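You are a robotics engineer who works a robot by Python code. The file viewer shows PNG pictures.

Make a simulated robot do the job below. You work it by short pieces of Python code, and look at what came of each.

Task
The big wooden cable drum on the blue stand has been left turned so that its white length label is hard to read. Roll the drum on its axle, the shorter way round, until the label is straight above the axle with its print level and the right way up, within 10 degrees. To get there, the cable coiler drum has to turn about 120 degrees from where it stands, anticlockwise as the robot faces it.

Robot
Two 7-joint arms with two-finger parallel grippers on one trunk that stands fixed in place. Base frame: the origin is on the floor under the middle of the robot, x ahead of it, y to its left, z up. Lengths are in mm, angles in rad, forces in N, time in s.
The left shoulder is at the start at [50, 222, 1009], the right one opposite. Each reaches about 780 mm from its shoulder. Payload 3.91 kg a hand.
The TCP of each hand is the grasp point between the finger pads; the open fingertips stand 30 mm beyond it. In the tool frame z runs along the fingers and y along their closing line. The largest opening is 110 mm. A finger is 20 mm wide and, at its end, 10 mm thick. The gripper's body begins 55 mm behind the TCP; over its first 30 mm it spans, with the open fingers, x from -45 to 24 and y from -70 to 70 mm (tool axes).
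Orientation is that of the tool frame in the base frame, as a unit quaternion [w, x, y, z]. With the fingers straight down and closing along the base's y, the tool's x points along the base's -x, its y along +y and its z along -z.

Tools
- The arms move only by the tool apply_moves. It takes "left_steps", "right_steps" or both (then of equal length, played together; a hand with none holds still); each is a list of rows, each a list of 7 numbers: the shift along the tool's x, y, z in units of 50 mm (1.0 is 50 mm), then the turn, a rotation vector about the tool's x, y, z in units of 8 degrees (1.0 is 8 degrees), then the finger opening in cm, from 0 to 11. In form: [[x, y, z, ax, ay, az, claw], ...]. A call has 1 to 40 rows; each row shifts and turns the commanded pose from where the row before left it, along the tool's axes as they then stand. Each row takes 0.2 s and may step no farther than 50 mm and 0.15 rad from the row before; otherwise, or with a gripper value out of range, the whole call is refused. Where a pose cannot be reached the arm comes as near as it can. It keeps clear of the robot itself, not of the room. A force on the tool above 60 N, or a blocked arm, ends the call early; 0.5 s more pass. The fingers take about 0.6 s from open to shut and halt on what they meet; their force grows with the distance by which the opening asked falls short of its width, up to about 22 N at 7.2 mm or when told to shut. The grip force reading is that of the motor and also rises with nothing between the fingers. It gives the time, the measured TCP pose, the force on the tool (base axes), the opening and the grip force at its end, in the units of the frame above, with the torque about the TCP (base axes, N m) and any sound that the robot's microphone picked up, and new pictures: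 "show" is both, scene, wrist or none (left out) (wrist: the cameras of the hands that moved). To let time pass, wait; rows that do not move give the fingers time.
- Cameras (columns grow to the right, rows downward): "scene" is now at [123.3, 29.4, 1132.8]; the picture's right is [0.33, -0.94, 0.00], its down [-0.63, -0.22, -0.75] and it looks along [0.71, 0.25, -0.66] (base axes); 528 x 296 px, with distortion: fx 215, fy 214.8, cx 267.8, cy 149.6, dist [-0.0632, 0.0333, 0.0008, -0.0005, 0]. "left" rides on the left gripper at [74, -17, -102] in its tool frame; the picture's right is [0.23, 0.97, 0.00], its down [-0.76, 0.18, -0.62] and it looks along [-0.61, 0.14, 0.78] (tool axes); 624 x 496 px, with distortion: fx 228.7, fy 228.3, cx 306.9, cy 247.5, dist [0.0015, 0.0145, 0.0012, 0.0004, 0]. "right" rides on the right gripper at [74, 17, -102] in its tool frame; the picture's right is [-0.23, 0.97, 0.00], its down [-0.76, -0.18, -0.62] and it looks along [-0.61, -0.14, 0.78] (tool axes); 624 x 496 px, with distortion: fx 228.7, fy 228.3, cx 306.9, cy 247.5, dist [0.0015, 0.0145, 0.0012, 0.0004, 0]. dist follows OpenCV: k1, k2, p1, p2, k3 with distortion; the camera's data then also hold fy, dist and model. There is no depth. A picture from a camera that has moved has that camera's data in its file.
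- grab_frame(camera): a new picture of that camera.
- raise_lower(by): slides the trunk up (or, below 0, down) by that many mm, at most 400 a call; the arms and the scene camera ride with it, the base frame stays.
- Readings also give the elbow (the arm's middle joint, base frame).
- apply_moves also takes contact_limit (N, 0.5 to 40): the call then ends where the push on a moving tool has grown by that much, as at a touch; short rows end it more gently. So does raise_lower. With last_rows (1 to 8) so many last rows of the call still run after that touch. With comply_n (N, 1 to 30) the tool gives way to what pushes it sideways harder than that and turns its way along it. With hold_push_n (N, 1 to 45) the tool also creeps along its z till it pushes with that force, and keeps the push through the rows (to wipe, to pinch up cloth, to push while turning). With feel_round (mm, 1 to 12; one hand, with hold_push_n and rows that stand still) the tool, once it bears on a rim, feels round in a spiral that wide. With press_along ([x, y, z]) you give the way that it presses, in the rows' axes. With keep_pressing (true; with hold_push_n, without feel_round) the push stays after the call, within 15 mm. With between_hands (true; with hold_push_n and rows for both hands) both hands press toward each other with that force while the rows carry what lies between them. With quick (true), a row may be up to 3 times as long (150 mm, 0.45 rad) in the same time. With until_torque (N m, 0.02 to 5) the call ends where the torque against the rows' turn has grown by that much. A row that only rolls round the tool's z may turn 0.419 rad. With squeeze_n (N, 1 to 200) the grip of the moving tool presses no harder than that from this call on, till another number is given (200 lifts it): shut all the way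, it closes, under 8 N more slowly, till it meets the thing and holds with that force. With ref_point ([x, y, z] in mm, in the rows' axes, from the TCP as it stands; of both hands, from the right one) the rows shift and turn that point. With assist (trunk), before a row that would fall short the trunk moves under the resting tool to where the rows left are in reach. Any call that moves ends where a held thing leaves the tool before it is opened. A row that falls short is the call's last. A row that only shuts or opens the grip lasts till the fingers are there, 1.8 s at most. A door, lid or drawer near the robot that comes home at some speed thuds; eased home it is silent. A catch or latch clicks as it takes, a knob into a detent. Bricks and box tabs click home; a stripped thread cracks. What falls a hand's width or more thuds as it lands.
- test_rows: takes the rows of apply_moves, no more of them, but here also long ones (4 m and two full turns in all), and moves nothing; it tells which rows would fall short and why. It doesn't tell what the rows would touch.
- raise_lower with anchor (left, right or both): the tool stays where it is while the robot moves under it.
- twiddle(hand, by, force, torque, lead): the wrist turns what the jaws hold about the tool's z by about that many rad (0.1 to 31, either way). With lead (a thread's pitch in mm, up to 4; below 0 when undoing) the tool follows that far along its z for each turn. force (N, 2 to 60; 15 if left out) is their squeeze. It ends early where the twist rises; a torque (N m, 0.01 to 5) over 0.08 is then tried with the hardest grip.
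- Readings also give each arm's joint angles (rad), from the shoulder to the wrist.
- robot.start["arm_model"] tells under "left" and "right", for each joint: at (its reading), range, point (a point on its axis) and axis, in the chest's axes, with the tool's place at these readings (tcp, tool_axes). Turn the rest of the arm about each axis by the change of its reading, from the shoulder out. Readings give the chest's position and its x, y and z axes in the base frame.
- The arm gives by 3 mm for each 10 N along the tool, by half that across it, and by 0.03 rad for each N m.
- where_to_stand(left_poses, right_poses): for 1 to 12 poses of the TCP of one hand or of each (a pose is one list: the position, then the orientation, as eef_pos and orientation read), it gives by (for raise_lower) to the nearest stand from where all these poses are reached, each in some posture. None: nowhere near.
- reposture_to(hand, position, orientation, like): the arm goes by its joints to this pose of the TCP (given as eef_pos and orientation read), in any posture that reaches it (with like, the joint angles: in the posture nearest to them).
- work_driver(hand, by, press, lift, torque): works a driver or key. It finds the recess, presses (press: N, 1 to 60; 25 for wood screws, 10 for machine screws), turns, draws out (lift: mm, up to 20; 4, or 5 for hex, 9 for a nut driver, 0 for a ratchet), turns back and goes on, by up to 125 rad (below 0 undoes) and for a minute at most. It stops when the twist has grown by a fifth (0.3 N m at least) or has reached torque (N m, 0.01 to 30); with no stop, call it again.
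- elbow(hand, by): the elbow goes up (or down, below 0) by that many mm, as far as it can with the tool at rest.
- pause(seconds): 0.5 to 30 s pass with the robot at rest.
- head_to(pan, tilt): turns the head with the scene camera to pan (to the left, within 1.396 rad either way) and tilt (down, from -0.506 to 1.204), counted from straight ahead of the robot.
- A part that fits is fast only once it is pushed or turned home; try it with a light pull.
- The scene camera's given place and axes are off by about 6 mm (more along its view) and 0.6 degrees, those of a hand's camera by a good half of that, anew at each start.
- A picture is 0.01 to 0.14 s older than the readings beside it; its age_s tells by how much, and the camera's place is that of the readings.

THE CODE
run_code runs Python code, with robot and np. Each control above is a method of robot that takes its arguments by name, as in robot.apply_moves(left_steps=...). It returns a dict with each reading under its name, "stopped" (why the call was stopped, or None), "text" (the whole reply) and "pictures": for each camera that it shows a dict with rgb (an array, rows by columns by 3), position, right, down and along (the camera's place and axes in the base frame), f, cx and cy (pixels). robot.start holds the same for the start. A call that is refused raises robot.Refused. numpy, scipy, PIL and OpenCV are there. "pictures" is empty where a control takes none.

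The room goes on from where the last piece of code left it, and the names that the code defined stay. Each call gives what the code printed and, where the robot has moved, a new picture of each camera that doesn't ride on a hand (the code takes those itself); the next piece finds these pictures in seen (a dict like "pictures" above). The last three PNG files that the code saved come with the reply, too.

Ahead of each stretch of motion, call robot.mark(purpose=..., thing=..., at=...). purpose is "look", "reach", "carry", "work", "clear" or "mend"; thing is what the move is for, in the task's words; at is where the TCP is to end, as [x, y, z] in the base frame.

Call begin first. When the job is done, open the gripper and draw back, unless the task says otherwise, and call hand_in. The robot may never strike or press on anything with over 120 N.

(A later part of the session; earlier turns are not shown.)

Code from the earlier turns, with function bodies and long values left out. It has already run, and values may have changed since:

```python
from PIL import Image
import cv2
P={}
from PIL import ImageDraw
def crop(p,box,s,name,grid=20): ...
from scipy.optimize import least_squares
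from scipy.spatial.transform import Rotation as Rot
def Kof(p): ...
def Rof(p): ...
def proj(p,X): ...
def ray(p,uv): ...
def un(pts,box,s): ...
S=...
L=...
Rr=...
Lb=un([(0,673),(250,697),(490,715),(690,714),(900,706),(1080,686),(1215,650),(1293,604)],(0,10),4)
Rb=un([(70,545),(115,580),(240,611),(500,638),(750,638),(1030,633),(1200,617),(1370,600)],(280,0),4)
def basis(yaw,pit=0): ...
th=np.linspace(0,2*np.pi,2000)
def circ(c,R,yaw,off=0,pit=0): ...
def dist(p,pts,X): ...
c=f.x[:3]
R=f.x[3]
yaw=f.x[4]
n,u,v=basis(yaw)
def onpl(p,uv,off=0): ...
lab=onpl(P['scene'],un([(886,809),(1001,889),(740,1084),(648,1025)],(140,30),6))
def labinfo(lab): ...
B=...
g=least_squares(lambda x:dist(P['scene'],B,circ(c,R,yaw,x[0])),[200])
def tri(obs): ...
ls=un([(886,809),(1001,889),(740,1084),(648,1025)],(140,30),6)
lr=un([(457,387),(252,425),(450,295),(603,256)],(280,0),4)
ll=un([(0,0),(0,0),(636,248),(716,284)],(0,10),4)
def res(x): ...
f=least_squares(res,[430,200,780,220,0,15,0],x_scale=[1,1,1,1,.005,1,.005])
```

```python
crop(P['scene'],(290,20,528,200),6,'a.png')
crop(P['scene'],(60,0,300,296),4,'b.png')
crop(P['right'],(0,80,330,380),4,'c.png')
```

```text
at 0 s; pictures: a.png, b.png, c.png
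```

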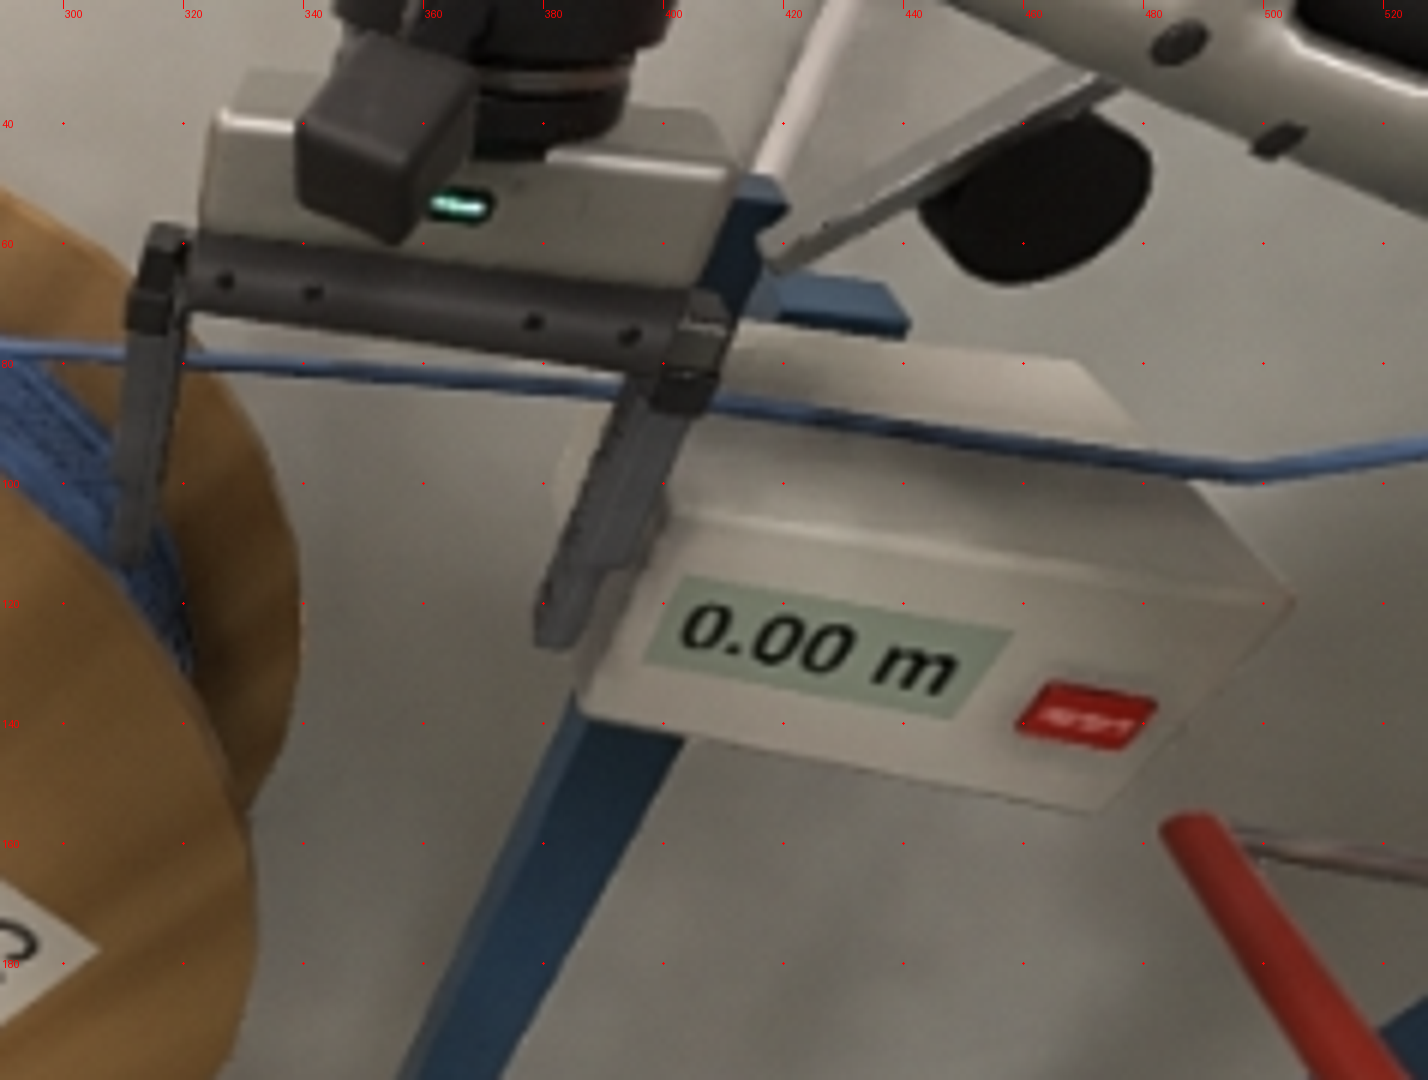

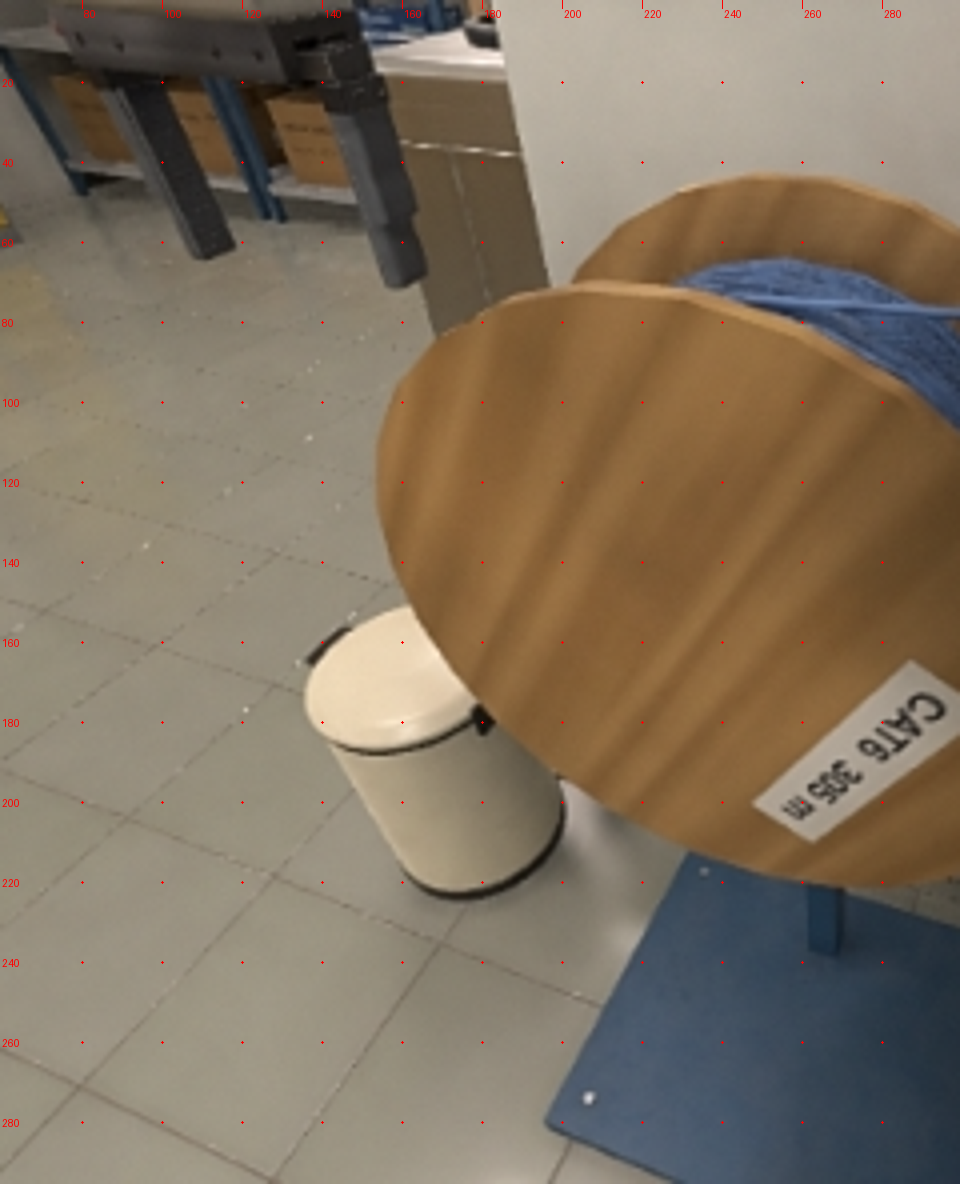

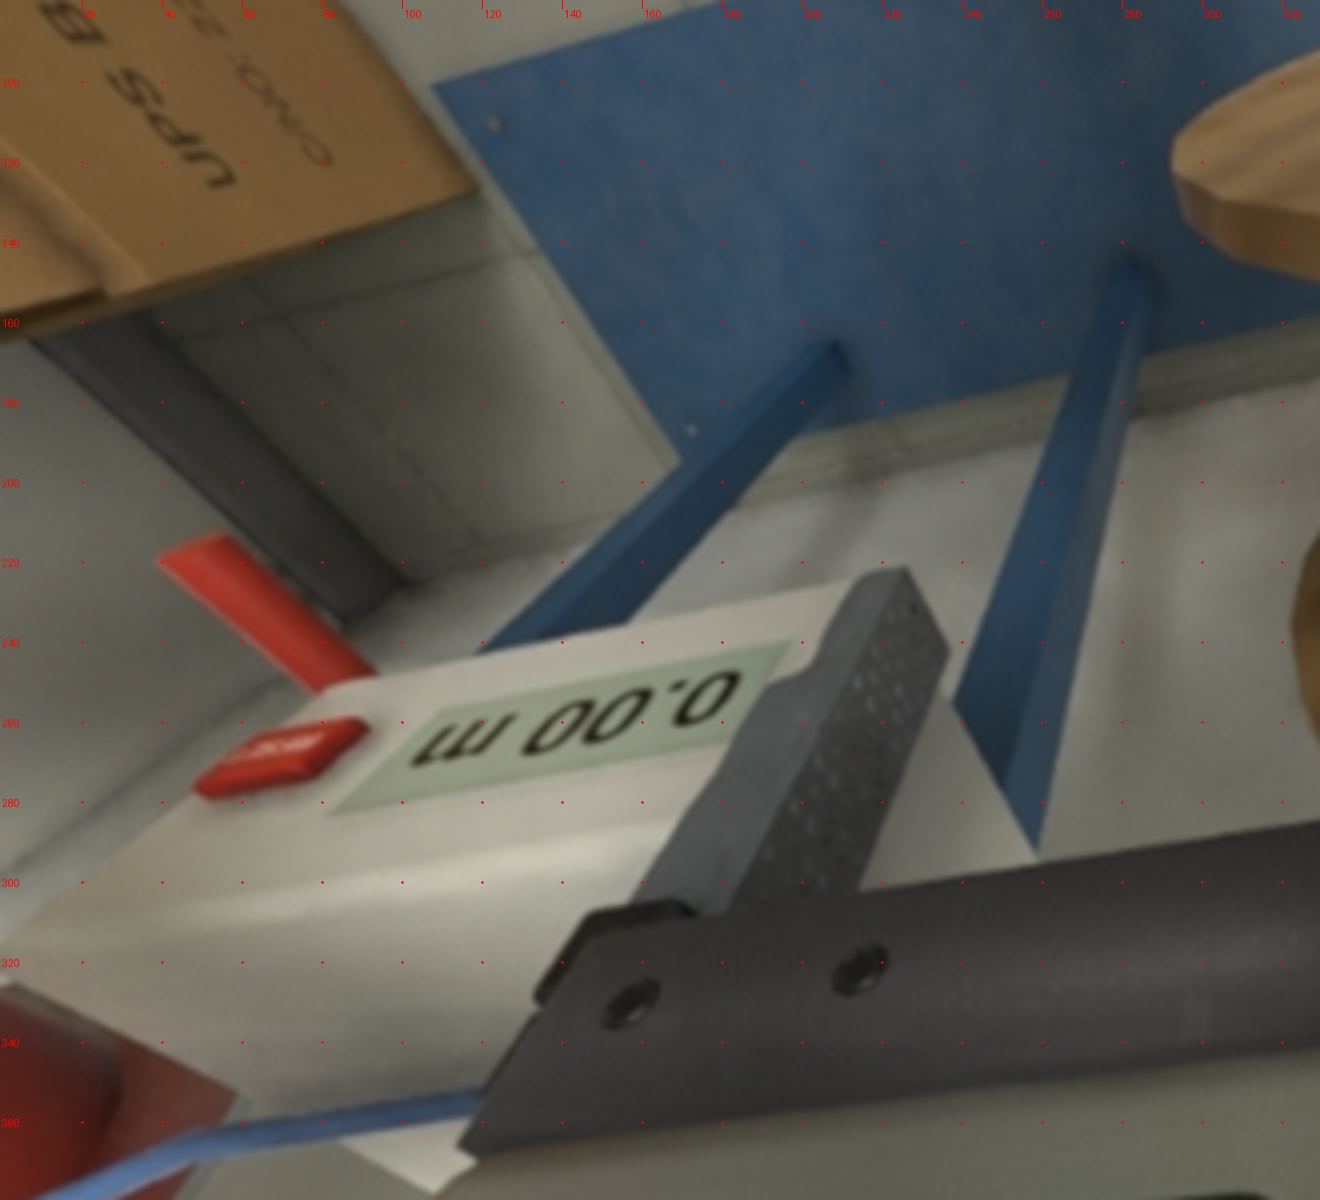

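```python
def onz(p,uv,z=0):
    d=ray(p,uv); return p['position']+((z-p['position'][2])/d[:,2])[:,None]*d
print(onz(P['scene'],un([(440,945),(273,875),(80,1087),(128,818)],(60,0),4)).round())
print(onz(P['left'],un([(752,240),(880,272),(831,40),(984,90),(1000,302),(1130,131)],(0,0),2)).round())
def q2R(q): return Rot.from_quat([q[1],q[2],q[3],q[0]]).as_matrix()
st=robot.start
TP={h:(np.array(st[h+'_eef_pos']),q2R(st[h+'_orientation'])) for h in ('left','right')}
print(TP)
for h in TP:
    t,Rm=TP[h]
    tips=np.array([[sx*10,sy*55,30] for sy in(-1,1) for sx in (1,-1)])@Rm.T+t
    print(h,proj(P[h],tips).round(1),proj(P['scene'],tips).round(1), (P[h]['position']-t)@Rm)
crop(P['left'],(160,160,460,300),5,'a.png')
crop(P['right'],(180,160,480,300),5,'b.png')
```

```text
[[ 470.  729.    0.]
 [ 473. 1035.    0.]
 [ 169. 1029.    0.]
 [ 472. 1333.    0.]]
[[ 462.  712.    0.]
 [ 458. 1017.    0.]
 [ 154.  718.    0.]
 [ 155. 1018.    0.]
 [ 455. 1322.    0.]
 [ 154. 1319.    0.]]
{'left': (array([ 424.7,  397.7, 1020.1]), array([[-1.,  0.,  0.],
       [ 0.,  1.,  0.],
       [ 0.,  0., -1.]])), 'right': (array([464.7,  -2.6, 959.3]), array([[-0.999998,  0.002   ,  0.      ],
       [ 0.002   ,  0.999998,  0.      ],
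       [ 0.      ,  0.      , -1.      ]]))}
left [[219.5 183. ]
 [219.7 211.9]
 [390.8 219.1]
 [378.2 242.5]] [[157.2  69.4]
 [164.6  65.5]
 [111.9  63. ]
 [120.4  59.6]] [ 74.9 -17.  -99.8]
right [[224.6 213.4]
 [237.  237. ]
 [394.  177.2]
 [393.8 206.2]] [[384.6 128. ]
 [384.  121.6]
 [318.2 115.4]
 [320.  109.8]] [  72.93225417   16.05416775 -103.6       ]
at 0 s; pictures: a.png, b.png
```

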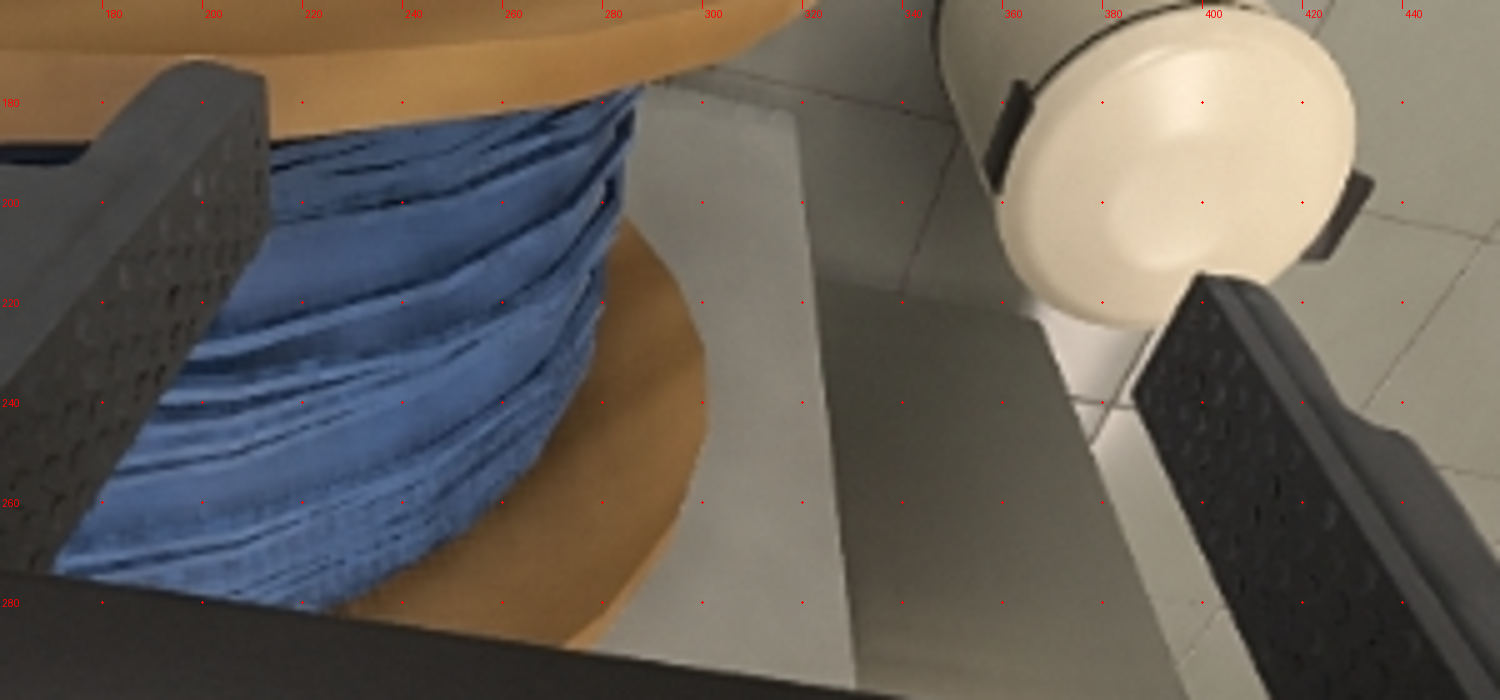

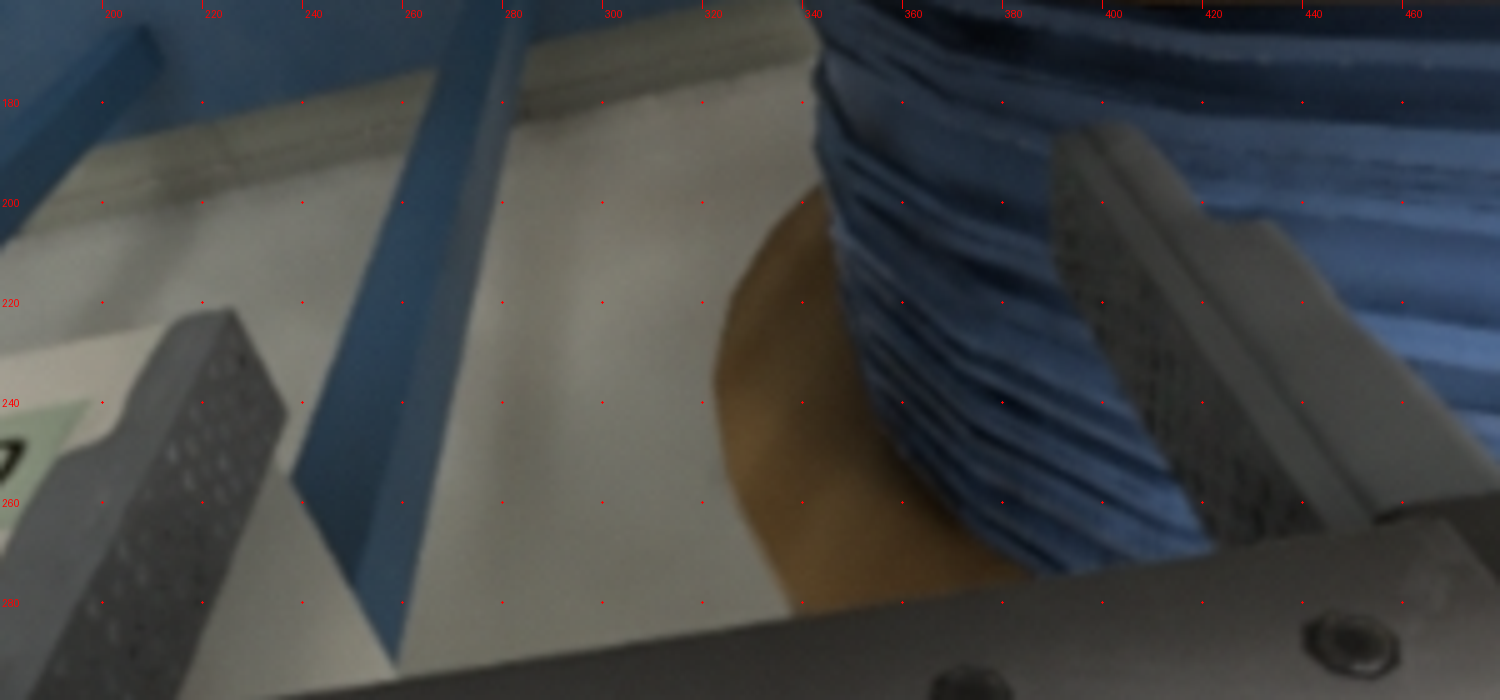

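```python
def adj(p,d):
    q=dict(p); Rm=Rof(p)            # d: offsets in the camera's own axes
    q['position']=p['position']+d[:3]@Rm
    R2=Rot.from_rotvec(d[3:]).as_matrix().T@Rm
    q['right'],q['down'],q['along']=R2; return q
U=lambda pts,box,s: un(pts,box,s)
scr={'right':(U([(224,281),(313,292),(533,322),(629,335)],(290,20),6),U([(901,578),(748,599),(430,645),(316,661)],(0,0),2)),
     'left':(U([(79,38),(120,46),(217,53),(259,56)],(60,0),4),U([(1019,701),(868,681),(440,626),(222,599)],(0,0),2))}
tipo={'left':U([(264,78),(271,228),(1200,274),(1133,396)],(160,160),5),'right':U([(233,309),(288,413),(1052,138),(1055,265)],(180,160),5)}
free=[ {'scene':U([(1015,631)],(290,20),6)[0],'right':U([(326,815)],(0,80),4)[0]},
       {'scene':U([(952,720)],(290,20),6)[0],'right':U([(436,708)],(0,80),4)[0]},
       {'scene':U([(642,662)],(290,20),6)[0],'right':U([(795,640)],(0,80),4)[0]},
       {'scene':U([(589,1098)],(60,0),4)[0],'left':U([(1253,227)],(0,10),4)[0],'right':U([(587,67)],(280,0),4)[0]},
       {'scene':U([(1383,870)],(0,0),3)[0],'right':U([(691,430)],(0,80),4)[0]},
       {'scene':U([(545,1122)],(60,0),4)[0],'left':U([(1305,184)],(0,10),4)[0]}]
fs=U([(440,945),(273,875),(80,1087),(128,818)],(60,0),4); fl=U([(752,240),(880,272),(984,90),(1000,302)],(0,0),2)
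Bl=U([(625,215),(680,285),(705,350),(706,425),(682,510),(635,590)],(160,160),5)
Br=U([(820,185),(770,235),(730,302),(714,380),(730,480),(790,610)],(180,160),5)
def res2(x,verbose=False):
    C={k:adj(P[k],x[8+6*i:14+6*i]) for i,k in enumerate(['scene','left','right'])}
    c=x[:3];R=x[3];yaw=x[4];n,u,v=basis(yaw)
    X=circ(c,R,yaw);Xb=circ(c,R,yaw,x[5]);XB=circ(c,R,yaw,x[6])
    o={}
    o['rim']=np.r_[dist(C['scene'],S,X),dist(C['left'],L,X),dist(C['right'],Rr,X),dist(C['left'],Lb,Xb),dist(C['right'],Rb,Xb)]
    o['back']=np.r_[dist(C['scene'],B,XB),dist(C['left'],Bl,XB),dist(C['right'],Br,XB)]*.7
    e=[];pts=[]
    for ob in free:
        obs=[(C[k],w) for k,w in ob.items()]; Xp,_=tri(obs); pts.append(Xp); e+= [proj(p,Xp)[0]-w for p,w in obs]
    o['free']=np.ravel(e)
    o['floor']=np.ravel(proj(C['left'],onz(C['scene'],fs))-fl)*.6
    d=ray(C['scene'],ls); t=((c-.5*n-C['scene']['position'])@n)/(d@n); lab=C['scene']['position']+t[:,None]*d
    o['lab']=np.r_[np.ravel(proj(C['right'],lab)-lr),np.ravel(proj(C['left'],lab[2:])-ll[2:])]*.5
    g=x[26:33]; sc=np.array([[g[0],y,g[1]] for y in (g[2],g[3],-g[3],-g[2])]); tp=np.array([[sx*g[4],sy*g[5],g[6]] for sy in(-1,1) for sx in (1,-1)])
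    e=[]
    for i,h in enumerate(('left','right')):
        t,Rm=TP[h]; t=t+x[33+3*i:36+3*i]
        e+=[proj(C['scene'],sc@Rm.T+t)-scr[h][0],proj(C[h],sc@Rm.T+t)-scr[h][1],(proj(C[h],tp@Rm.T+t)-tipo[h])*.6]
    o['grip']=np.ravel(e)
    o['prior']=np.r_[x[8:11]/6,x[11:14]/.0105,x[14:17]/4,x[17:20]/.007,x[20:23]/4,x[23:26]/.007,(g[4:]-[10,55,30])/1.5,x[33:39]/1.2,x[7]]*.6
    if verbose:
        for k in o: print(k,o[k].round(1))
        print(np.round(pts)); return C,lab
    return np.concatenate(list(o.values()))
x0=np.r_[427,208,774,219,.02,13,173,0,np.zeros(18),24,-65,50,28,10,55,30,np.zeros(6)]
xs=np.ones(39); xs[[4,11,12,13,17,18,19,23,24,25]]=.003
f2=least_squares(res2,x0,x_scale=xs,loss='soft_l1')
np.set_printoptions(suppress=True,linewidth=160)
print(f2.x.round(3)); C,lab=res2(f2.x,True)
c=f2.x[:3];R=f2.x[3];yaw=f2.x[4];n,u,v=basis(yaw); labinfo(lab)
print(np.sqrt(np.diag(np.linalg.inv(f2.jac.T@f2.jac)))[:7]*.6)
```

```text
[425.717 209.253 776.661 219.706   0.002  12.19  179.724   0.      3.729   0.928  -8.32   -0.002   0.007   0.002  -1.044  -0.123  11.54   -0.005   0.001
   0.005   1.191  -1.917  -5.68    0.004  -0.002   0.     22.564 -62.625  46.074  25.263   9.393  55.469  30.002  -0.932   0.148  -1.159   1.174  -0.113
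   1.157]
rim [-0.3  0.1  0.1 -0.2  0.3 -0.4 -0.2 -0.1  0.2  1.9  0.6  0.1 -0.1 -0.4  0.3 -0.1  0.1 -0.1  0.1 -0.2  0.   0.4  0.6  0.1  0.1 -0.3 -0.1  0.3  0.1  0.5  0.4
  0.1 -0.4 -0.  -0.6 -0.  -0.3 -0.8  0.  -0.1 -0.3  0.1 -0.4  0.1 -0.2  0.8  0.2 -0.4 -0.3  0.  -0.1 -0.4 -0.8 -0.3  0.1  0.   0.2 -0.1  0.9 -0.  -0.4  0.9
 -0.1  0.6 -0.5 -0.2  0.4  0.4  0.6 -0.5  0.1 -0.5  0.3 -0.5  0.8 -0.3 -0.7]
back [-0.5 -0.1  0.2 -0.2 -0.4 -0.1 -0.2  1.1  0.4 -0.3 -0.1  0.3  0.2  0.1 -0.3 -0.   0.7 -0.   0.3  0.4  0.2  0.   1.7]
free [-0.1  0.1 -0.3  0.2  0.  -0.   0.  -0.   0.1 -0.   0.1 -0.1  0.2  0.1  0.  -0.2  0.3  0.2 -0.2  0.  -0.1  0.1 -0.   0.  -0.   0. ]
floor [ 0.7 -0.7  0.4  0.6 -0.  -0.1 -0.7  0.5]
lab [ 0.1 -0.  -0.2  0.   0.7 -0.3  0.5 -0.2 -0.5 -0.1  0.3 -0.2]
grip [ 0.3  0.6 -0.2 -0.5  0.1 -0.1  0.1 -0.1 -0.2  0.3  0.1 -0.2  0.1 -0.2 -0.1  0.2  0.2 -0.1 -0.1 -0.   0.1 -0.1  0.1 -0.4  0.3 -0.3 -0.  -0.1  0.1 -0.1  0.1
 -0.  -0.1 -0.3  0.1 -0.1  0.2 -0.3 -0.2  0.2  0.1  0.1  0.1  0.2  0.1  0.1 -0.1  0.2]
prior [ 0.4  0.1 -0.8 -0.1  0.4  0.1 -0.2 -0.   1.7 -0.4  0.1  0.4  0.2 -0.3 -0.9  0.3 -0.1  0.  -0.2  0.2  0.  -0.5  0.1 -0.6  0.6 -0.1  0.6  0. ]
[[ 470. -171.  952.]
 [ 470. -171.  922.]
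 [ 471.  -92.  921.]
 [ 360.  409.   32.]
 [ 677. -710.   37.]
 [ 322.  448.   25.]]
[[ 122.8   44.1]
 [ 166.1   18.7]
 [  66.8 -154.3]
 [  22.8 -128.8]] [ 94.63862708 -55.07643103] 109.49832414984144 ang -30.197935425831478
text dir -119.9449748799065
[1.33727265 0.92034045 2.25172756 0.84845115 0.00206922 0.14824368 1.37949204]
at 0 s; pictures: none, as the robot has not moved
```

```python
# winding radius: silhouettes = distance between ray and axle
def raddist(p,uv):
    d=ray(p,uv); m=np.cross(d,n); m/=np.linalg.norm(m,axis=1)[:,None]; return np.abs(m@(c-p['position']))
print(raddist(C['left'],U([(642,95),(624,200),(603,290),(585,370),(535,465)],(160,160),5)))
print(raddist(C['right'],U([(812,70),(815,150),(835,250),(862,380),(900,455)],(180,160),5)))
# free cable: intersect planes
def plane(p,uv):
    d=ray(p,uv); m=np.cross(d[0],d[1]); m/=np.linalg.norm(m); return m,m@p['position']
m,k=plane(C['right'],U([(1030,562),(1240,521)],(0,0),2))
d=ray(C['scene'],U([(760,227),(900,235),(1100,248),(1300,272),(1490,295)],(0,0),3)); t=(k-m@C['scene']['position'])/(d@m); print(C['scene']['position']+t[:,None]*d)
cm=c+6.1*n
def R2q(Rm):
    q=Rot.from_matrix(Rm).as_quat(); return [q[3],q[0],q[1],q[2]]
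def gp(phi,r=222,lean=0,sg=1):
    a=np.radians(phi); b=np.radians(phi+lean)
    z=-(np.cos(b)*u+np.sin(b)*v); y=sg*n; x=np.cross(y,z)
    return cm+r*(np.cos(a)*u+np.sin(a)*v),np.c_[x,y,z]
def pl(ps): return [list(map(float,p))+list(map(float,R2q(Rm))) for p,Rm in ps]
for sg in (1,-1):
  for p0,lean in ((50,0),(60,0),(70,0),(80,0),(90,0),(70,-15),(80,-15),(90,-15),(60,15)):
    r=robot.where_to_stand(left_poses=pl([gp(p0+a,222,lean,sg) for a in range(0,121,20)]))
    print(sg,p0,lean,r['text'])
```

```text
[175.52846771 175.86237134 174.3497003  173.07960932 160.62418831]
[174.38591755 176.70157386 175.26129162 172.79330211 163.73105041]
[[ 517.34631564  193.66920539  959.52432549]
 [ 522.34582814   96.84798355  965.61992523]
 [ 527.93249089  -26.01138394  973.87343181]
 [ 557.04377857 -146.35119234  965.77050294]
 [ 591.64761614 -262.45237226  953.48977087]]
1 50 0 by: None
1 60 0 by: None
1 70 0 by: -200.0
1 80 0 by: None
1 90 0 by: None
1 70 -15 by: None
1 80 -15 by: -200.0
1 90 -15 by: None
1 60 15 by: -200.0
-1 50 0 by: None
-1 60 0 by: None
-1 70 0 by: -200.0
-1 80 0 by: None
-1 90 0 by: None
-1 70 -15 by: None
-1 80 -15 by: -200.0
-1 90 -15 by: None
-1 60 15 by: -200.0
at 0 s; pictures: scene
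```

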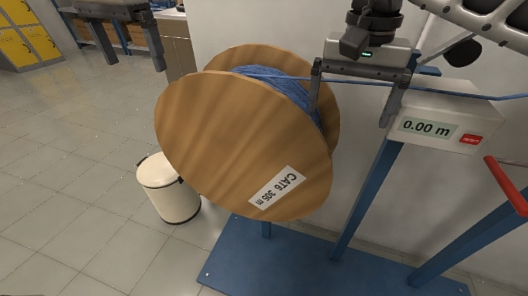

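```python
AM=robot.start['arm_model']
def fk(h,q,cz=1009.5):
    m=AM[h]; Rm=np.eye(3); t=np.zeros(3); pts=[];axs=[]
    for i in range(7):
        p=np.array(m['point'][i]);a=np.array(m['axis'][i]);a=a/np.linalg.norm(a)
        pts.append(Rm@p+t);axs.append(Rm@a)
        Ri=cv2.Rodrigues(a*(q[i]-m['at'][i]))[0]
        t=t+Rm@(p-Ri@p); Rm=Rm@Ri
    o=np.array([0,0,cz])
    return Rm@np.array(m['tcp'])+t+o,Rm@np.array(m['tool_axes']).T,np.array(pts)+o,np.array(axs)
def ik(h,p,Rm,q0,cz,it=60):
    q=np.array(q0,float); rg=np.array(AM[h]['range'])
    for _ in range(it):
        t,Rc,pts,axs=fk(h,q,cz)
        e=np.r_[(p-t)/300,cv2.Rodrigues(Rm@Rc.T)[0].ravel()]
        J=np.r_[np.cross(axs,t-pts).T/300,axs.T]
        Ji=J.T@np.linalg.inv(J@J.T+1e-3*np.eye(6))
        g=1/(q-rg[:,0]+.1)**2-1/(rg[:,1]-q+.1)**2
        dq=Ji@e+(np.eye(7)-np.linalg.pinv(J)@J)@np.clip(g*.02,-.05,.05)
        dq*=min(1,.3/np.abs(dq).max()); q=np.clip(q+dq,rg[:,0],rg[:,1])
    t,Rc,pts,axs=fk(h,q,cz)
    return q,np.linalg.norm(p-t)+300*np.linalg.norm(cv2.Rodrigues(Rm@Rc.T)[0]),np.minimum(q-rg[:,0],rg[:,1]-q),pts
qL=st['left_joint angles']
for dz in (0,-100,-150,-200,-240):
  for p0,lean in ((60,0),(70,0),(80,0),(90,0),(90,-15)):
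    for sg in (1,-1):
        q=qL; errs=[];mg=[]
        q,_,_,_=ik('left',*gp(100,280,-10,sg),q,1009.5+dz,25)
        for a in range(0,121,20):
            q,e,m,pts=ik('left',*gp(p0+a,222,lean,sg),q,1009.5+dz,25); errs.append(e);mg.append(m)
        print(dz,p0,lean,sg,np.round(errs),np.min(mg,0).round(2))
```

```text
0 60 0 1 [213.  36.   0.   0.   0. 134. 391.] [0.   0.   1.3  0.68 0.   0.1  0.75]
0 60 0 -1 [218.  50.   0.   0.   0. 133. 390.] [0.   0.   1.35 0.68 0.   0.11 0.23]
0 70 0 1 [120.   0.   0.   0.   8. 270. 500.] [0.   0.   1.4  0.64 0.   0.05 0.67]
0 70 0 -1 [127.   0.   0.   0.  12. 269. 499.] [0.   0.   1.46 0.63 0.   0.05 0.39]
0 80 0 1 [ 43.   0.   0.   0. 134. 391. 600.] [0.   0.   1.54 0.62 0.   0.   0.58]
0 80 0 -1 [ 55.   0.   0.   0. 133. 390. 599.] [0.   0.   1.55 0.62 0.   0.   0.57]
0 90 0 1 [  0.   0.   0.   8. 270. 500. 701.] [0.   0.05 1.52 0.62 0.   0.   0.5 ]
0 90 0 -1 [  0.   0.   0.  12. 269. 499. 701.] [0.   0.01 1.52 0.62 0.   0.   0.76]
0 90 -15 1 [ 30.   0.   0.   0. 157. 413. 617.] [0.   0.   1.6  0.67 0.   0.1  0.5 ]
0 90 -15 -1 [ 40.   0.   0.   0. 156. 412. 616.] [0.   0.   1.61 0.67 0.   0.1  0.63]
-100 60 0 1 [245.  73.   0.   0.   0.  39. 262.] [0.   0.   1.3  0.73 0.   0.   1.  ]
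-100 60 0 -1 [245.  81.   0.   0.   0.  40. 261.] [0.   0.   1.32 0.73 0.   0.   0.38]
-100 70 0 1 [157.   0.   0.   0.   6. 148. 368.] [0.   0.   1.32 0.68 0.   0.03 0.91]
-100 70 0 -1 [163.  10.   0.   0.  10. 147. 368.] [0.   0.   1.38 0.68 0.   0.03 0.52]
-100 80 0 1 [ 76.   0.   0.   0.  39. 262. 468.] [0.   0.   1.44 0.67 0.   0.01 0.82]
-100 80 0 -1 [ 84.   0.   0.   0.  40. 261. 467.] [0.   0.   1.49 0.66 0.   0.   0.65]
-100 90 0 1 [  5.   0.   0.   6. 148. 368. 565.] [0.   0.   1.49 0.67 0.   0.   0.73]
-100 90 0 -1 [ 15.   0.   0.  10. 147. 368. 565.] [0.   0.   1.49 0.67 0.   0.   0.8 ]
-100 90 -15 1 [ 56.   0.   0.   0.  31. 273. 479.] [0.   0.   1.52 0.72 0.   0.08 0.72]
-100 90 -15 -1 [ 63.   0.   0.   0.  30. 273. 478.] [0.   0.   1.56 0.72 0.   0.08 0.73]
-150 60 0 1 [280. 113.   0.   0.   0.  26. 209.] [0.   0.   1.34 0.75 0.   0.   1.13]
-150 60 0 -1 [280. 117.   0.   0.   0.  31. 209.] [0.   0.   1.37 0.75 0.   0.   0.49]
-150 70 0 1 [198.  33.   0.   0.   5. 106. 310.] [0.   0.   1.34 0.71 0.   0.   1.04]
-150 70 0 -1 [199.  39.   0.   0.   9. 106. 310.] [0.   0.   1.37 0.71 0.   0.   0.6 ]
-150 80 0 1 [113.   0.   0.   0.  26. 209. 408.] [0.   0.   1.35 0.7  0.   0.   0.95]
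-150 80 0 -1 [118.   0.   0.   0.  31. 209. 407.] [0.   0.   1.4  0.69 0.   0.01 0.7 ]
-150 90 0 1 [ 35.   0.   0.   5. 106. 310. 501.] [0.   0.   1.46 0.7  0.   0.   0.86]
-150 90 0 -1 [ 41.   0.   0.   9. 106. 310. 501.] [0.   0.   1.47 0.7  0.   0.   0.81]
-150 90 -15 1 [ 95.   0.   0.   0.  14. 212. 414.] [0.   0.   1.46 0.75 0.   0.   0.84]
-150 90 -15 -1 [ 97.   0.   0.   0.  18. 212. 414.] [0.   0.   1.48 0.75 0.   0.   0.79]
-200 60 0 1 [328. 187.  25.   0.   0.  21. 168.] [0.   0.   1.33 0.77 0.   0.   1.28]
-200 60 0 -1 [328. 187.  27.   0.   0.  25. 167.] [0.   0.   1.35 0.77 0.   0.   0.6 ]
-200 70 0 1 [259. 110.   0.   0.   0.  79. 260.] [0.   0.   1.33 0.74 0.   0.   1.17]
-200 70 0 -1 [259. 110.   0.   0.   6.  79. 260.] [0.   0.   1.34 0.74 0.   0.   0.7 ]
-200 80 0 1 [187.  25.   0.   0.  21. 168. 353.] [0.   0.   1.33 0.73 0.   0.   1.07]
-200 80 0 -1 [187.  27.   0.   0.  25. 167. 353.] [0.   0.   1.35 0.73 0.   0.   0.8 ]
-200 90 0 1 [110.   0.   0.   0.  79. 260. 445.] [0.   0.   1.33 0.73 0.   0.   0.98]
-200 90 0 -1 [110.   0.   0.   6.  79. 260. 445.] [0.   0.   1.34 0.73 0.   0.   0.87]
-200 90 -15 1 [171.  16.   0.   0.  11. 162. 354.] [0.   0.   1.49 0.78 0.   0.   0.96]
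-200 90 -15 -1 [172.  13.   0.   0.  15. 162. 354.] [0.   0.   1.49 0.78 0.   0.   0.91]
-240 60 0 1 [376. 262. 141.  46.  14.  15. 143.] [0.   0.   1.26 0.67 0.   0.   1.4 ]
-240 60 0 -1 [376. 261. 140.  42.  11.  18. 143.] [0.   0.   1.27 0.67 0.   0.   0.69]
-240 70 0 1 [319. 203.  71.  30.   0.  63. 228.] [0.   0.   1.21 0.66 0.   0.   1.29]
-240 70 0 -1 [319. 203.  70.  26.   3.  63. 228.] [0.   0.   1.21 0.66 0.   0.   0.8 ]
-240 80 0 1 [262. 141.  46.  14.  15. 143. 315.] [0.   0.   1.26 0.67 0.   0.   1.18]
-240 80 0 -1 [261. 140.  42.  11.  18. 143. 315.] [0.   0.   1.27 0.67 0.   0.   0.89]
-240 90 0 1 [203.  71.  30.   0.  63. 228. 404.] [0.   0.   1.21 0.66 0.   0.   1.07]
-240 90 0 -1 [203.  70.  26.   3.  63. 228. 404.] [0.   0.   1.21 0.66 0.   0.   0.97]
-240 90 -15 1 [246. 120.  42.  10.   8. 132. 311.] [0.   0.   1.4  0.69 0.   0.   1.06]
-240 90 -15 -1 [246. 119.  39.   6.  11. 132. 311.] [0.   0.   1.41 0.7  0.   0.   1.01]
at 0 s; pictures: none, as the robot has not moved
```

```python
from scipy.optimize import brentq
Z={}
for h in ('left','right'):
    t,Rm,pts,axs=fk(h,np.zeros(7),0); Z[h]=(t,Rm,pts,axs); print(h,t.round(1),Rm.round(2),pts.round(1),axs.round(2),sep='\n')
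```

```text
left
[  50.   222.1 -775.6]
[[-1. -0. -0.]
 [-0.  1. -0.]
 [ 0. -0. -1.]]
[[  50.   157.8    0. ]
 [  50.   222.2    0. ]
 [  50.   222.2  -89.3]
 [  70.   222.1 -297.7]
 [  50.   222.2 -389.8]
 [  50.   222.1 -585.6]
 [  50.   222.1 -640.6]]
[[ 0. -1.  0.]
 [ 1.  0.  0.]
 [ 0.  0.  1.]
 [ 0. -1.  0.]
 [ 0.  0.  1.]
 [ 0. -1.  0.]
 [ 0.  0.  1.]]
right
[  49.9 -222.2 -775.5]
[[-1.  0. -0.]
 [ 0.  1.  0.]
 [ 0.  0. -1.]]
[[  50.  -157.8    0. ]
 [  50.  -222.2    0. ]
 [  50.  -222.3  -89.3]
 [  70.  -222.3 -297.6]
 [  50.1 -222.3 -389.7]
 [  50.  -222.2 -585.5]
 [  50.  -222.2 -640.5]]
[[ 0. -1.  0.]
 [-1.  0.  0.]
 [-0.  0. -1.]
 [-0. -1. -0.]
 [-0.  0. -1.]
 [-0. -1. -0.]
 [-0.  0. -1.]]
at 0 s; pictures: none, as the robot has not moved
```

```python
a1=np.array([20,0,-297.7]);a2=np.array([-20,0,-287.9])
Ry=lambda a:Rot.from_rotvec([0,a,0]).as_matrix()
psis=np.radians(np.arange(-180,180,4))
def allik(h,p,Rm,cz):
    s=1 if h=='left' else -1
    Sh=np.array([50,222.2*s,cz]);W=p-190*Rm[:,2];d=W-Sh;D=np.linalg.norm(d)
    fn=lambda q:np.linalg.norm(a1+Ry(-q)@a2)-D
    if fn(.14)<0 or fn(2.51)>0: return None
    q4=brentq(fn,.14,2.51); w=a1+Ry(-q4)@a2; w/=np.linalg.norm(w); e=a1-(a1@w)*w; e/=np.linalg.norm(e)
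    F0=np.c_[w,e,np.cross(w,e)]; d/=D; up=np.array([0,0,1.])-d[2]*d; up/=np.linalg.norm(up); out=np.cross(up,d)*s
    E=np.cos(psis)[:,None]*up+np.sin(psis)[:,None]*out
    F=np.stack([np.tile(d,(len(psis),1)),E,np.cross(d,E)],2); Ru=F@F0.T
    e1=Rot.from_matrix(Ru).as_euler('YXZ'); Rw=np.transpose(Ru@Ry(-q4),(0,2,1))@Rm@np.diag([-1,1,-1]); e2=Rot.from_matrix(Rw).as_euler('ZYZ')
    wr=lambda a:(a+np.pi)%(2*np.pi)-np.pi
    Q=[]
    for A in (e1,wr(e1*[1,-1,1]+np.pi)):
        for Bq in (e2,wr(e2*[1,-1,1]+[np.pi,0,np.pi])):
            Q.append(np.c_[A*[-1,s,s],np.full(len(psis),q4),Bq*[s,-1,s]])
    Q=np.array(Q); rg=np.array(AM[h]['range']); M=np.minimum(Q-rg[:,0],rg[:,1]-Q).min(2)
    return Q,M,Sh+Ru@a1
Q,M,E=allik('left',*TP['left'],1009.5); i=np.unravel_index(np.abs(Q-qL).sum(2).argmin(),M.shape); print(i,Q[i],np.degrees(psis[i[1]]))
phs=np.arange(0,281,5)
print(' '*18+''.join(('%-6d'%p) for p in phs[::6]))
for dz in (100,0,-100,-200):
  for lean in (-45,-25,0,25,45):
    for br in range(4):
        s=''
        for ph in phs:
            o=allik('left',*gp(ph,222,lean,1),1009.5+dz); m=-1 if o is None else o[1][br].max()
            s+='#' if m>.08 else '+' if m>0 else '.'
        if s.count('.')<len(s)-10: print('%5d %4d br%d    '%(dz,lean,br)+s)
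```

```text
(np.int64(2), np.int64(62)) [-0.42856982  2.22027496  0.56493413  1.47802392  2.14885887 -1.6585094   0.25222545] 68.0
                  0     30    60    90    120   150   180   210   240   270   
  100  -45 br0    .............+########################...................
  100  -45 br1    .............+########################...................
  100  -45 br2    ....................+############+.......................
  100  -45 br3    ....................+#############.......................
  100  -25 br0    ..........+#########################.....................
  100  -25 br1    ..........+#########################.....................
  100  -25 br2    ..................+#############+........................
  100  -25 br3    ..................+#############+........................
  100    0 br0    .......+#########################........................
  100    0 br1    .......+#########################........................
  100    0 br2    ................+#############...........................
  100    0 br3    ................+#############...........................
  100   25 br0    ...++#########################+..........................
  100   25 br1    ...++##########################..........................
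  100   25 br2    ..............+############+.............................
  100   25 br3    ..............+############+.............................
  100   45 br0    +############################............................
  100   45 br1    +############################............................
  100   45 br2    ............+############+...............................
  100   45 br3    ............+############+...............................
    0  -45 br0    .............++##########################................
    0  -45 br1    .............++##########################................
    0  -45 br2    .....................+##############+....................
    0  -45 br3    .....................+##############+....................
    0  -25 br0    ..........+###########################...................
    0  -25 br1    ..........+###########################...................
    0  -25 br2    ...................+##############+......................
    0  -25 br3    ...................+##############+......................
    0    0 br0    .......+##########################+......................
    0    0 br1    .......+##########################+......................
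    0    0 br2    ................+###############.........................
    0    0 br3    ................+###############.........................
    0   25 br0    ...++##########################+.........................
    0   25 br1    ...++###########################.........................
    0   25 br2    ..............+###############...........................
    0   25 br3    ..............+###############...........................
    0   45 br0    +#############################+..........................
    0   45 br1    +#############################+..........................
    0   45 br2    ............+###############+............................
    0   45 br3    ............+###############+............................
 -100  -45 br0    ..............+++############################............
 -100  -45 br1    ..............+++############################+...........
 -100  -45 br2    ......................+################+.................
 -100  -45 br3    ......................+################+.................
 -100  -25 br0    ...........++##########################++................
 -100  -25 br1    ...........++###########################+................
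 -100  -25 br2    ....................+################....................
 -100  -25 br3    ....................+################....................
 -100    0 br0    ........+#########################++.....................
 -100    0 br1    ........+##########################+.....................
 -100    0 br2    .................++###############+......................
 -100    0 br3    .................++###############+......................
 -100   25 br0    ....+###########################++.......................
 -100   25 br1    ....+############################+.......................
 -100   25 br2    ...............+###############+.........................
 -100   25 br3    ...............+###############+.........................
 -100   45 br0    +###############################++.......................
 -100   45 br1    +################################+.......................
 -100   45 br2    .............+################+..........................
 -100   45 br3    .............+################+..........................
 -200  -45 br0    ...................++++++##############################++
 -200  -45 br1    ...................+++++#################################
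 -200  -45 br2    .........................++###############+..............
 -200  -45 br3    .........................++###############+..............
 -200  -25 br0    ..................++++##################+++++++..........
 -200  -25 br1    ..................+++######################+++++.........
 -200  -25 br2    ........................++#############+.................
 -200  -25 br3    ........................++#############+.................
 -200    0 br0    .............++++++++#########++++++++...................
 -200    0 br1    .............++++++++#############++++++.................
 -200    0 br2    .....................++#######++++++.....................
 -200    0 br3    .....................++###########++.....................
 -200   25 br0    ......+++########################+++++++.................
 -200   25 br1    ......+++###########################+++++................
 -200   25 br2    ..................+#############++.......................
 -200   25 br3    ..................+#############++.......................
 -200   45 br0    .++#######################################+++++++++++++..
 -200   45 br1    .++###########################################+++++++++..
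 -200   45 br2    ...............+################+........................
 -200   45 br3    ...............+################+........................
at 0 s; pictures: none, as the robot has not moved
```

```python
for lean in (-25,0,25):
    o=[]
    for hd in (35,40,45,50,55,60,70,160,165,170,175,180):
        r=robot.where_to_stand(left_poses=pl([gp(hd-lean,222,lean,1)])); o.append((hd,r['by']))
    print(lean,o)
for lean,ph in ((0,45),(0,50),(0,60),(0,75),(0,90),(0,105),(0,120),(0,135),(0,150),(0,165),(0,170)):
    Q,M,E=allik('left',*gp(ph,222,lean,1),1009.5)
    for br in (0,2):
        ok=np.where(M[br]>0.02)[0]
        if len(ok): i=M[br].argmax(); print(ph,br,np.degrees(psis[ok[[0,-1]]]).round(),Q[br,i].round(2),E[i].round())
phs=np.arange(-60,141,5)
print(' '*18+''.join(('%-6d'%p) for p in phs[::6]))
for lean in (-25,0,25,45):
    for br in range(4):
        s=''
        for ph in phs:
            o=allik('right',*gp(ph,222,lean,1),1009.5); m=-1 if o is None else o[1][br].max()
            s+='#' if m>.08 else '+' if m>0 else '.'
        print('%5d %4d br%d    '%(0,lean,br)+s)
```

```text
-25 [(35, 200.0), (40, 200.0), (45, None), (50, -100.0), (55, 0.0), (60, 0.0), (70, 0.0), (160, -200.0), (165, -200.0), (170, -200.0), (175, -200.0), (180, -200.0)]
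0 [(35, 100.0), (40, 200.0), (45, 200.0), (50, 200.0), (55, 200.0), (60, None), (70, 0.0), (160, -100.0), (165, -100.0), (170, -100.0), (175, -200.0), (180, -200.0)]
25 [(35, None), (40, 100.0), (45, 100.0), (50, 200.0), (55, 200.0), (60, 200.0), (70, 200.0), (160, 0.0), (165, 0.0), (170, 0.0), (175, -100.0), (180, -100.0)]
45 0 [12. 48.] [ 2.22 -0.22 -2.26  1.29  2.14 -1.83 -0.5 ] [ 286.  143. 1174.]
50 0 [12. 52.] [ 2.29 -0.13 -2.26  1.36  2.18 -1.76 -0.52] [ 279.  167. 1193.]
60 0 [16. 64.] [ 2.38  0.06 -2.24  1.49  2.21 -1.66 -0.57] [ 265.  223. 1216.]
75 0 [28. 80.] [ 2.39  0.4  -2.14  1.62  2.16 -1.62 -0.63] [ 249.  323. 1207.]
90 0 [ 44. 100.] [ 2.37  0.72 -2.07  1.67  2.14 -1.59 -0.76] [ 221.  406. 1171.]
90 2 [56. 88.] [-0.9   2.38  1.25  1.67  2.06 -1.68 -0.71] [ 233.  414. 1147.]
105 0 [-40. 116.] [ 2.33  0.98 -2.06  1.65  2.2  -1.56 -0.96] [ 186.  460. 1127.]
105 2 [44. 92.] [-0.73  2.18  0.97  1.65  2.24 -1.52 -0.99] [ 182.  456. 1140.]
120 0 [-64. 124.] [ 2.21  1.19 -2.    1.56  2.29 -1.55 -1.19] [ 158.  491. 1080.]
120 2 [52. 92.] [-0.73  2.01  0.85  1.56  2.39 -1.48 -1.26] [ 153.  485. 1105.]
135 0 [-48. 132.] [ 1.85  1.3  -1.74  1.39  2.41 -1.59 -1.43] [ 145.  504. 1034.]
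135 2 [20. 88.] [-0.88  1.9   0.85  1.39  2.57 -1.51 -1.54] [ 143.  499. 1069.]
150 0 [-32. 132.] [ 1.34  1.29 -1.35  1.14  2.55 -1.69 -1.67] [150. 503. 991.]
150 2 [ 0. 28.] [-0.87  2.38 -0.22  1.14 -2.65 -1.65 -2.36] [ 224.  432. 1132.]
165 0 [ 84. 116.] [ 1.08  1.14 -1.24  0.79  2.73 -1.87 -1.9 ] [178. 485. 948.]
170 0 [36. 96.] [ 1.5   0.97 -2.48  0.61 -2.76 -1.97 -2.25] [226. 462. 981.]
                  -60   -30   0     30    60    90    120   
    0  -25 br0    .........######################..........
    0  -25 br1    .........######################..........
    0  -25 br2    .........................................
    0  -25 br3    .........................................
    0    0 br0    ......#######################............
    0    0 br1    ......#######################............
    0    0 br2    .........................................
    0    0 br3    .........................................
    0   25 br0    ....######################+..............
    0   25 br1    ....######################+..............
    0   25 br2    .........................................
    0   25 br3    .........................................
    0   45 br0    ..#######################................
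    0   45 br1    ..#######################................
    0   45 br2    .........................................
    0   45 br3    .........................................
at 0 s; pictures: scene
```

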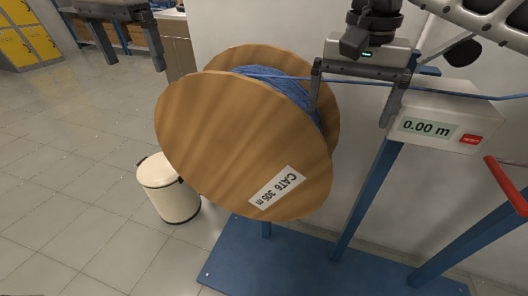

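```python
from scipy import ndimage
phs=np.arange(20,230,2)
def ranges(lean,dz,sg,br,mg=.04,r=222):
    A=[]
    for ph in phs:
        o=allik('left',*gp(ph,r,lean,sg),1009.5+dz); A.append(np.full(len(psis),-1) if o is None else o[1][br])
    lb,k=ndimage.label(np.array(A)>mg,np.ones((3,3))); out=[]
    for s in ndimage.find_objects(lb):
        a,b=phs[s[0].start],phs[s[0].stop-1]
        if b-a>20: out.append((int(a),int(b),int(b-a),int(np.degrees(psis[s[1].start])),int(np.degrees(psis[s[1].stop-1]))))
    return out
for dz in (0,-60,60):
  for lean in (-45,-30,-15,0,15,30,45):
    print(dz,lean,'br2',ranges(lean,dz,1,2),' br0',ranges(lean,dz,1,0))
```

```text
0 -45 br2 [(104, 176, 72, 32, 88)]  br0 [(66, 202, 136, 16, 136), (124, 196, 72, -100, -16)]
0 -30 br2 [(96, 166, 70, 36, 92)]  br0 [(56, 192, 136, 12, 128), (116, 182, 66, -88, -16)]
0 -15 br2 [(88, 156, 68, 40, 92)]  br0 [(48, 180, 132, 12, 128), (110, 168, 58, -76, -12)]
0 0 br2 [(82, 148, 66, 44, 92), (136, 158, 22, -8, 32)]  br0 [(38, 170, 132, 12, 132), (102, 152, 50, -64, -12)]
0 15 br2 [(74, 134, 60, 44, 92), (124, 152, 28, -4, 40)]  br0 [(26, 160, 134, 12, 136), (96, 140, 44, -59, -12)]
0 30 br2 [(66, 124, 58, 48, 92), (114, 144, 30, 0, 48)]  br0 [(20, 152, 132, 12, 144), (90, 128, 38, -52, -16)]
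0 45 br2 [(60, 106, 46, 48, 88), (100, 138, 38, 8, 56)]  br0 [(20, 148, 128, 16, 156), (84, 116, 32, -48, -16)]
-60 -45 br2 [(108, 182, 74, 32, 96)]  br0 [(70, 214, 144, 12, 128), (122, 198, 76, -92, -12)]
-60 -30 br2 [(100, 172, 72, 40, 96)]  br0 [(58, 198, 140, 8, 124), (114, 182, 68, -80, -12)]
-60 -15 br2 [(92, 162, 70, 44, 100), (150, 172, 22, -8, 28)]  br0 [(48, 184, 136, 8, 124), (106, 166, 60, -68, -12)]
-60 0 br2 [(86, 150, 64, 48, 100), (140, 164, 24, -4, 36)]  br0 [(38, 172, 134, 8, 128), (100, 152, 52, -59, -8)]
-60 15 br2 [(78, 136, 58, 52, 100), (126, 158, 32, 4, 48)]  br0 [(28, 162, 134, 8, 132), (94, 138, 44, -52, -12)]
-60 30 br2 [(70, 124, 54, 52, 96), (114, 150, 36, 8, 56)]  br0 [(20, 156, 136, 8, 144), (88, 124, 36, -48, -12)]
-60 45 br2 [(62, 110, 48, 52, 96), (102, 144, 42, 12, 64)]  br0 [(20, 154, 134, 12, 156), (82, 114, 32, -44, -12)]
60 -45 br2 [(102, 168, 66, 28, 80)]  br0 [(64, 194, 130, 20, 156), (126, 194, 68, -108, -20)]
60 -30 br2 [(94, 162, 68, 32, 84)]  br0 [(56, 184, 128, 16, 136), (118, 180, 62, -96, -20)]
60 -15 br2 [(88, 152, 64, 36, 84)]  br0 [(46, 176, 130, 16, 132), (110, 166, 56, -84, -20)]
60 0 br2 [(80, 142, 62, 40, 84)]  br0 [(36, 166, 130, 16, 136), (104, 154, 50, -76, -20)]
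60 15 br2 [(74, 132, 58, 44, 84)]  br0 [(26, 158, 132, 16, 140), (96, 142, 46, -64, -20)]
60 30 br2 [(66, 120, 54, 44, 84), (110, 138, 28, -4, 40)]  br0 [(20, 150, 130, 16, 144), (90, 128, 38, -59, -20)]
60 45 br2 [(60, 106, 46, 48, 80), (96, 130, 34, 0, 48)]  br0 [(20, 144, 124, 20, 156), (84, 116, 32, -52, -20)]
at 0 s; pictures: none, as the robot has not moved
```

```python
from scipy.spatial.transform import Slerp
def rows(start,poses,claw):
    p,Rm=start; out=[]
    claw=np.broadcast_to(claw,len(poses))
    for (p2,R2),g in zip(poses,claw):
        out.append([*map(float,Rm.T@(p2-p)/50),*map(float,np.degrees(Rot.from_matrix(Rm.T@R2).as_rotvec())/8),float(g)]); p,Rm=p2,R2
    return out
def bez(ctrl,s):
    c_=[np.array(a,float) for a in ctrl]
    while len(c_)>1: c_=[a*(1-s)+b*s for a,b in zip(c_[:-1],c_[1:])]
    return c_[0]
def curve(a,b,mid,N,rotend=1.):
    sl=Slerp([0,1],Rot.from_matrix([a[1],b[1]]))
    return [(bez([a[0],*mid,b[0]],s),sl(min(1,s/rotend)).as_matrix()) for s in np.arange(1,N+1)/N]
for sg in (1,-1):
  for lean,p0 in ((0,86),(-10,90),(-15,92),(-20,94),(-20,97),(-30,100),(-30,103)):
    pre=gp(p0,285,lean,sg)
    ps=curve(TP['left'],pre,[],6)+[gp(p0+a,222,lean,sg) for a in list(range(0,61,6))+list(range(54,-1,-6))+list(range(6,61,6))]
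    r=robot.test_rows(left_steps=rows(TP['left'],ps,5)); print(sg,lean,p0,r['text'][:400])
```

```text
1 0 86 every row is in reach
1 -10 90 every row is in reach
1 -15 92 every row is in reach
1 -20 94 every row is in reach
1 -20 97 every row is in reach
1 -30 100 every row is in reach
1 -30 103 every row is in reach
-1 0 86 every row is in reach
-1 -10 90 every row is in reach
-1 -15 92 every row is in reach
-1 -20 94 every row is in reach
-1 -20 97 every row is in reach
-1 -30 100 every row is in reach
-1 -30 103 every row is in reach
at 0 s; pictures: scene
```

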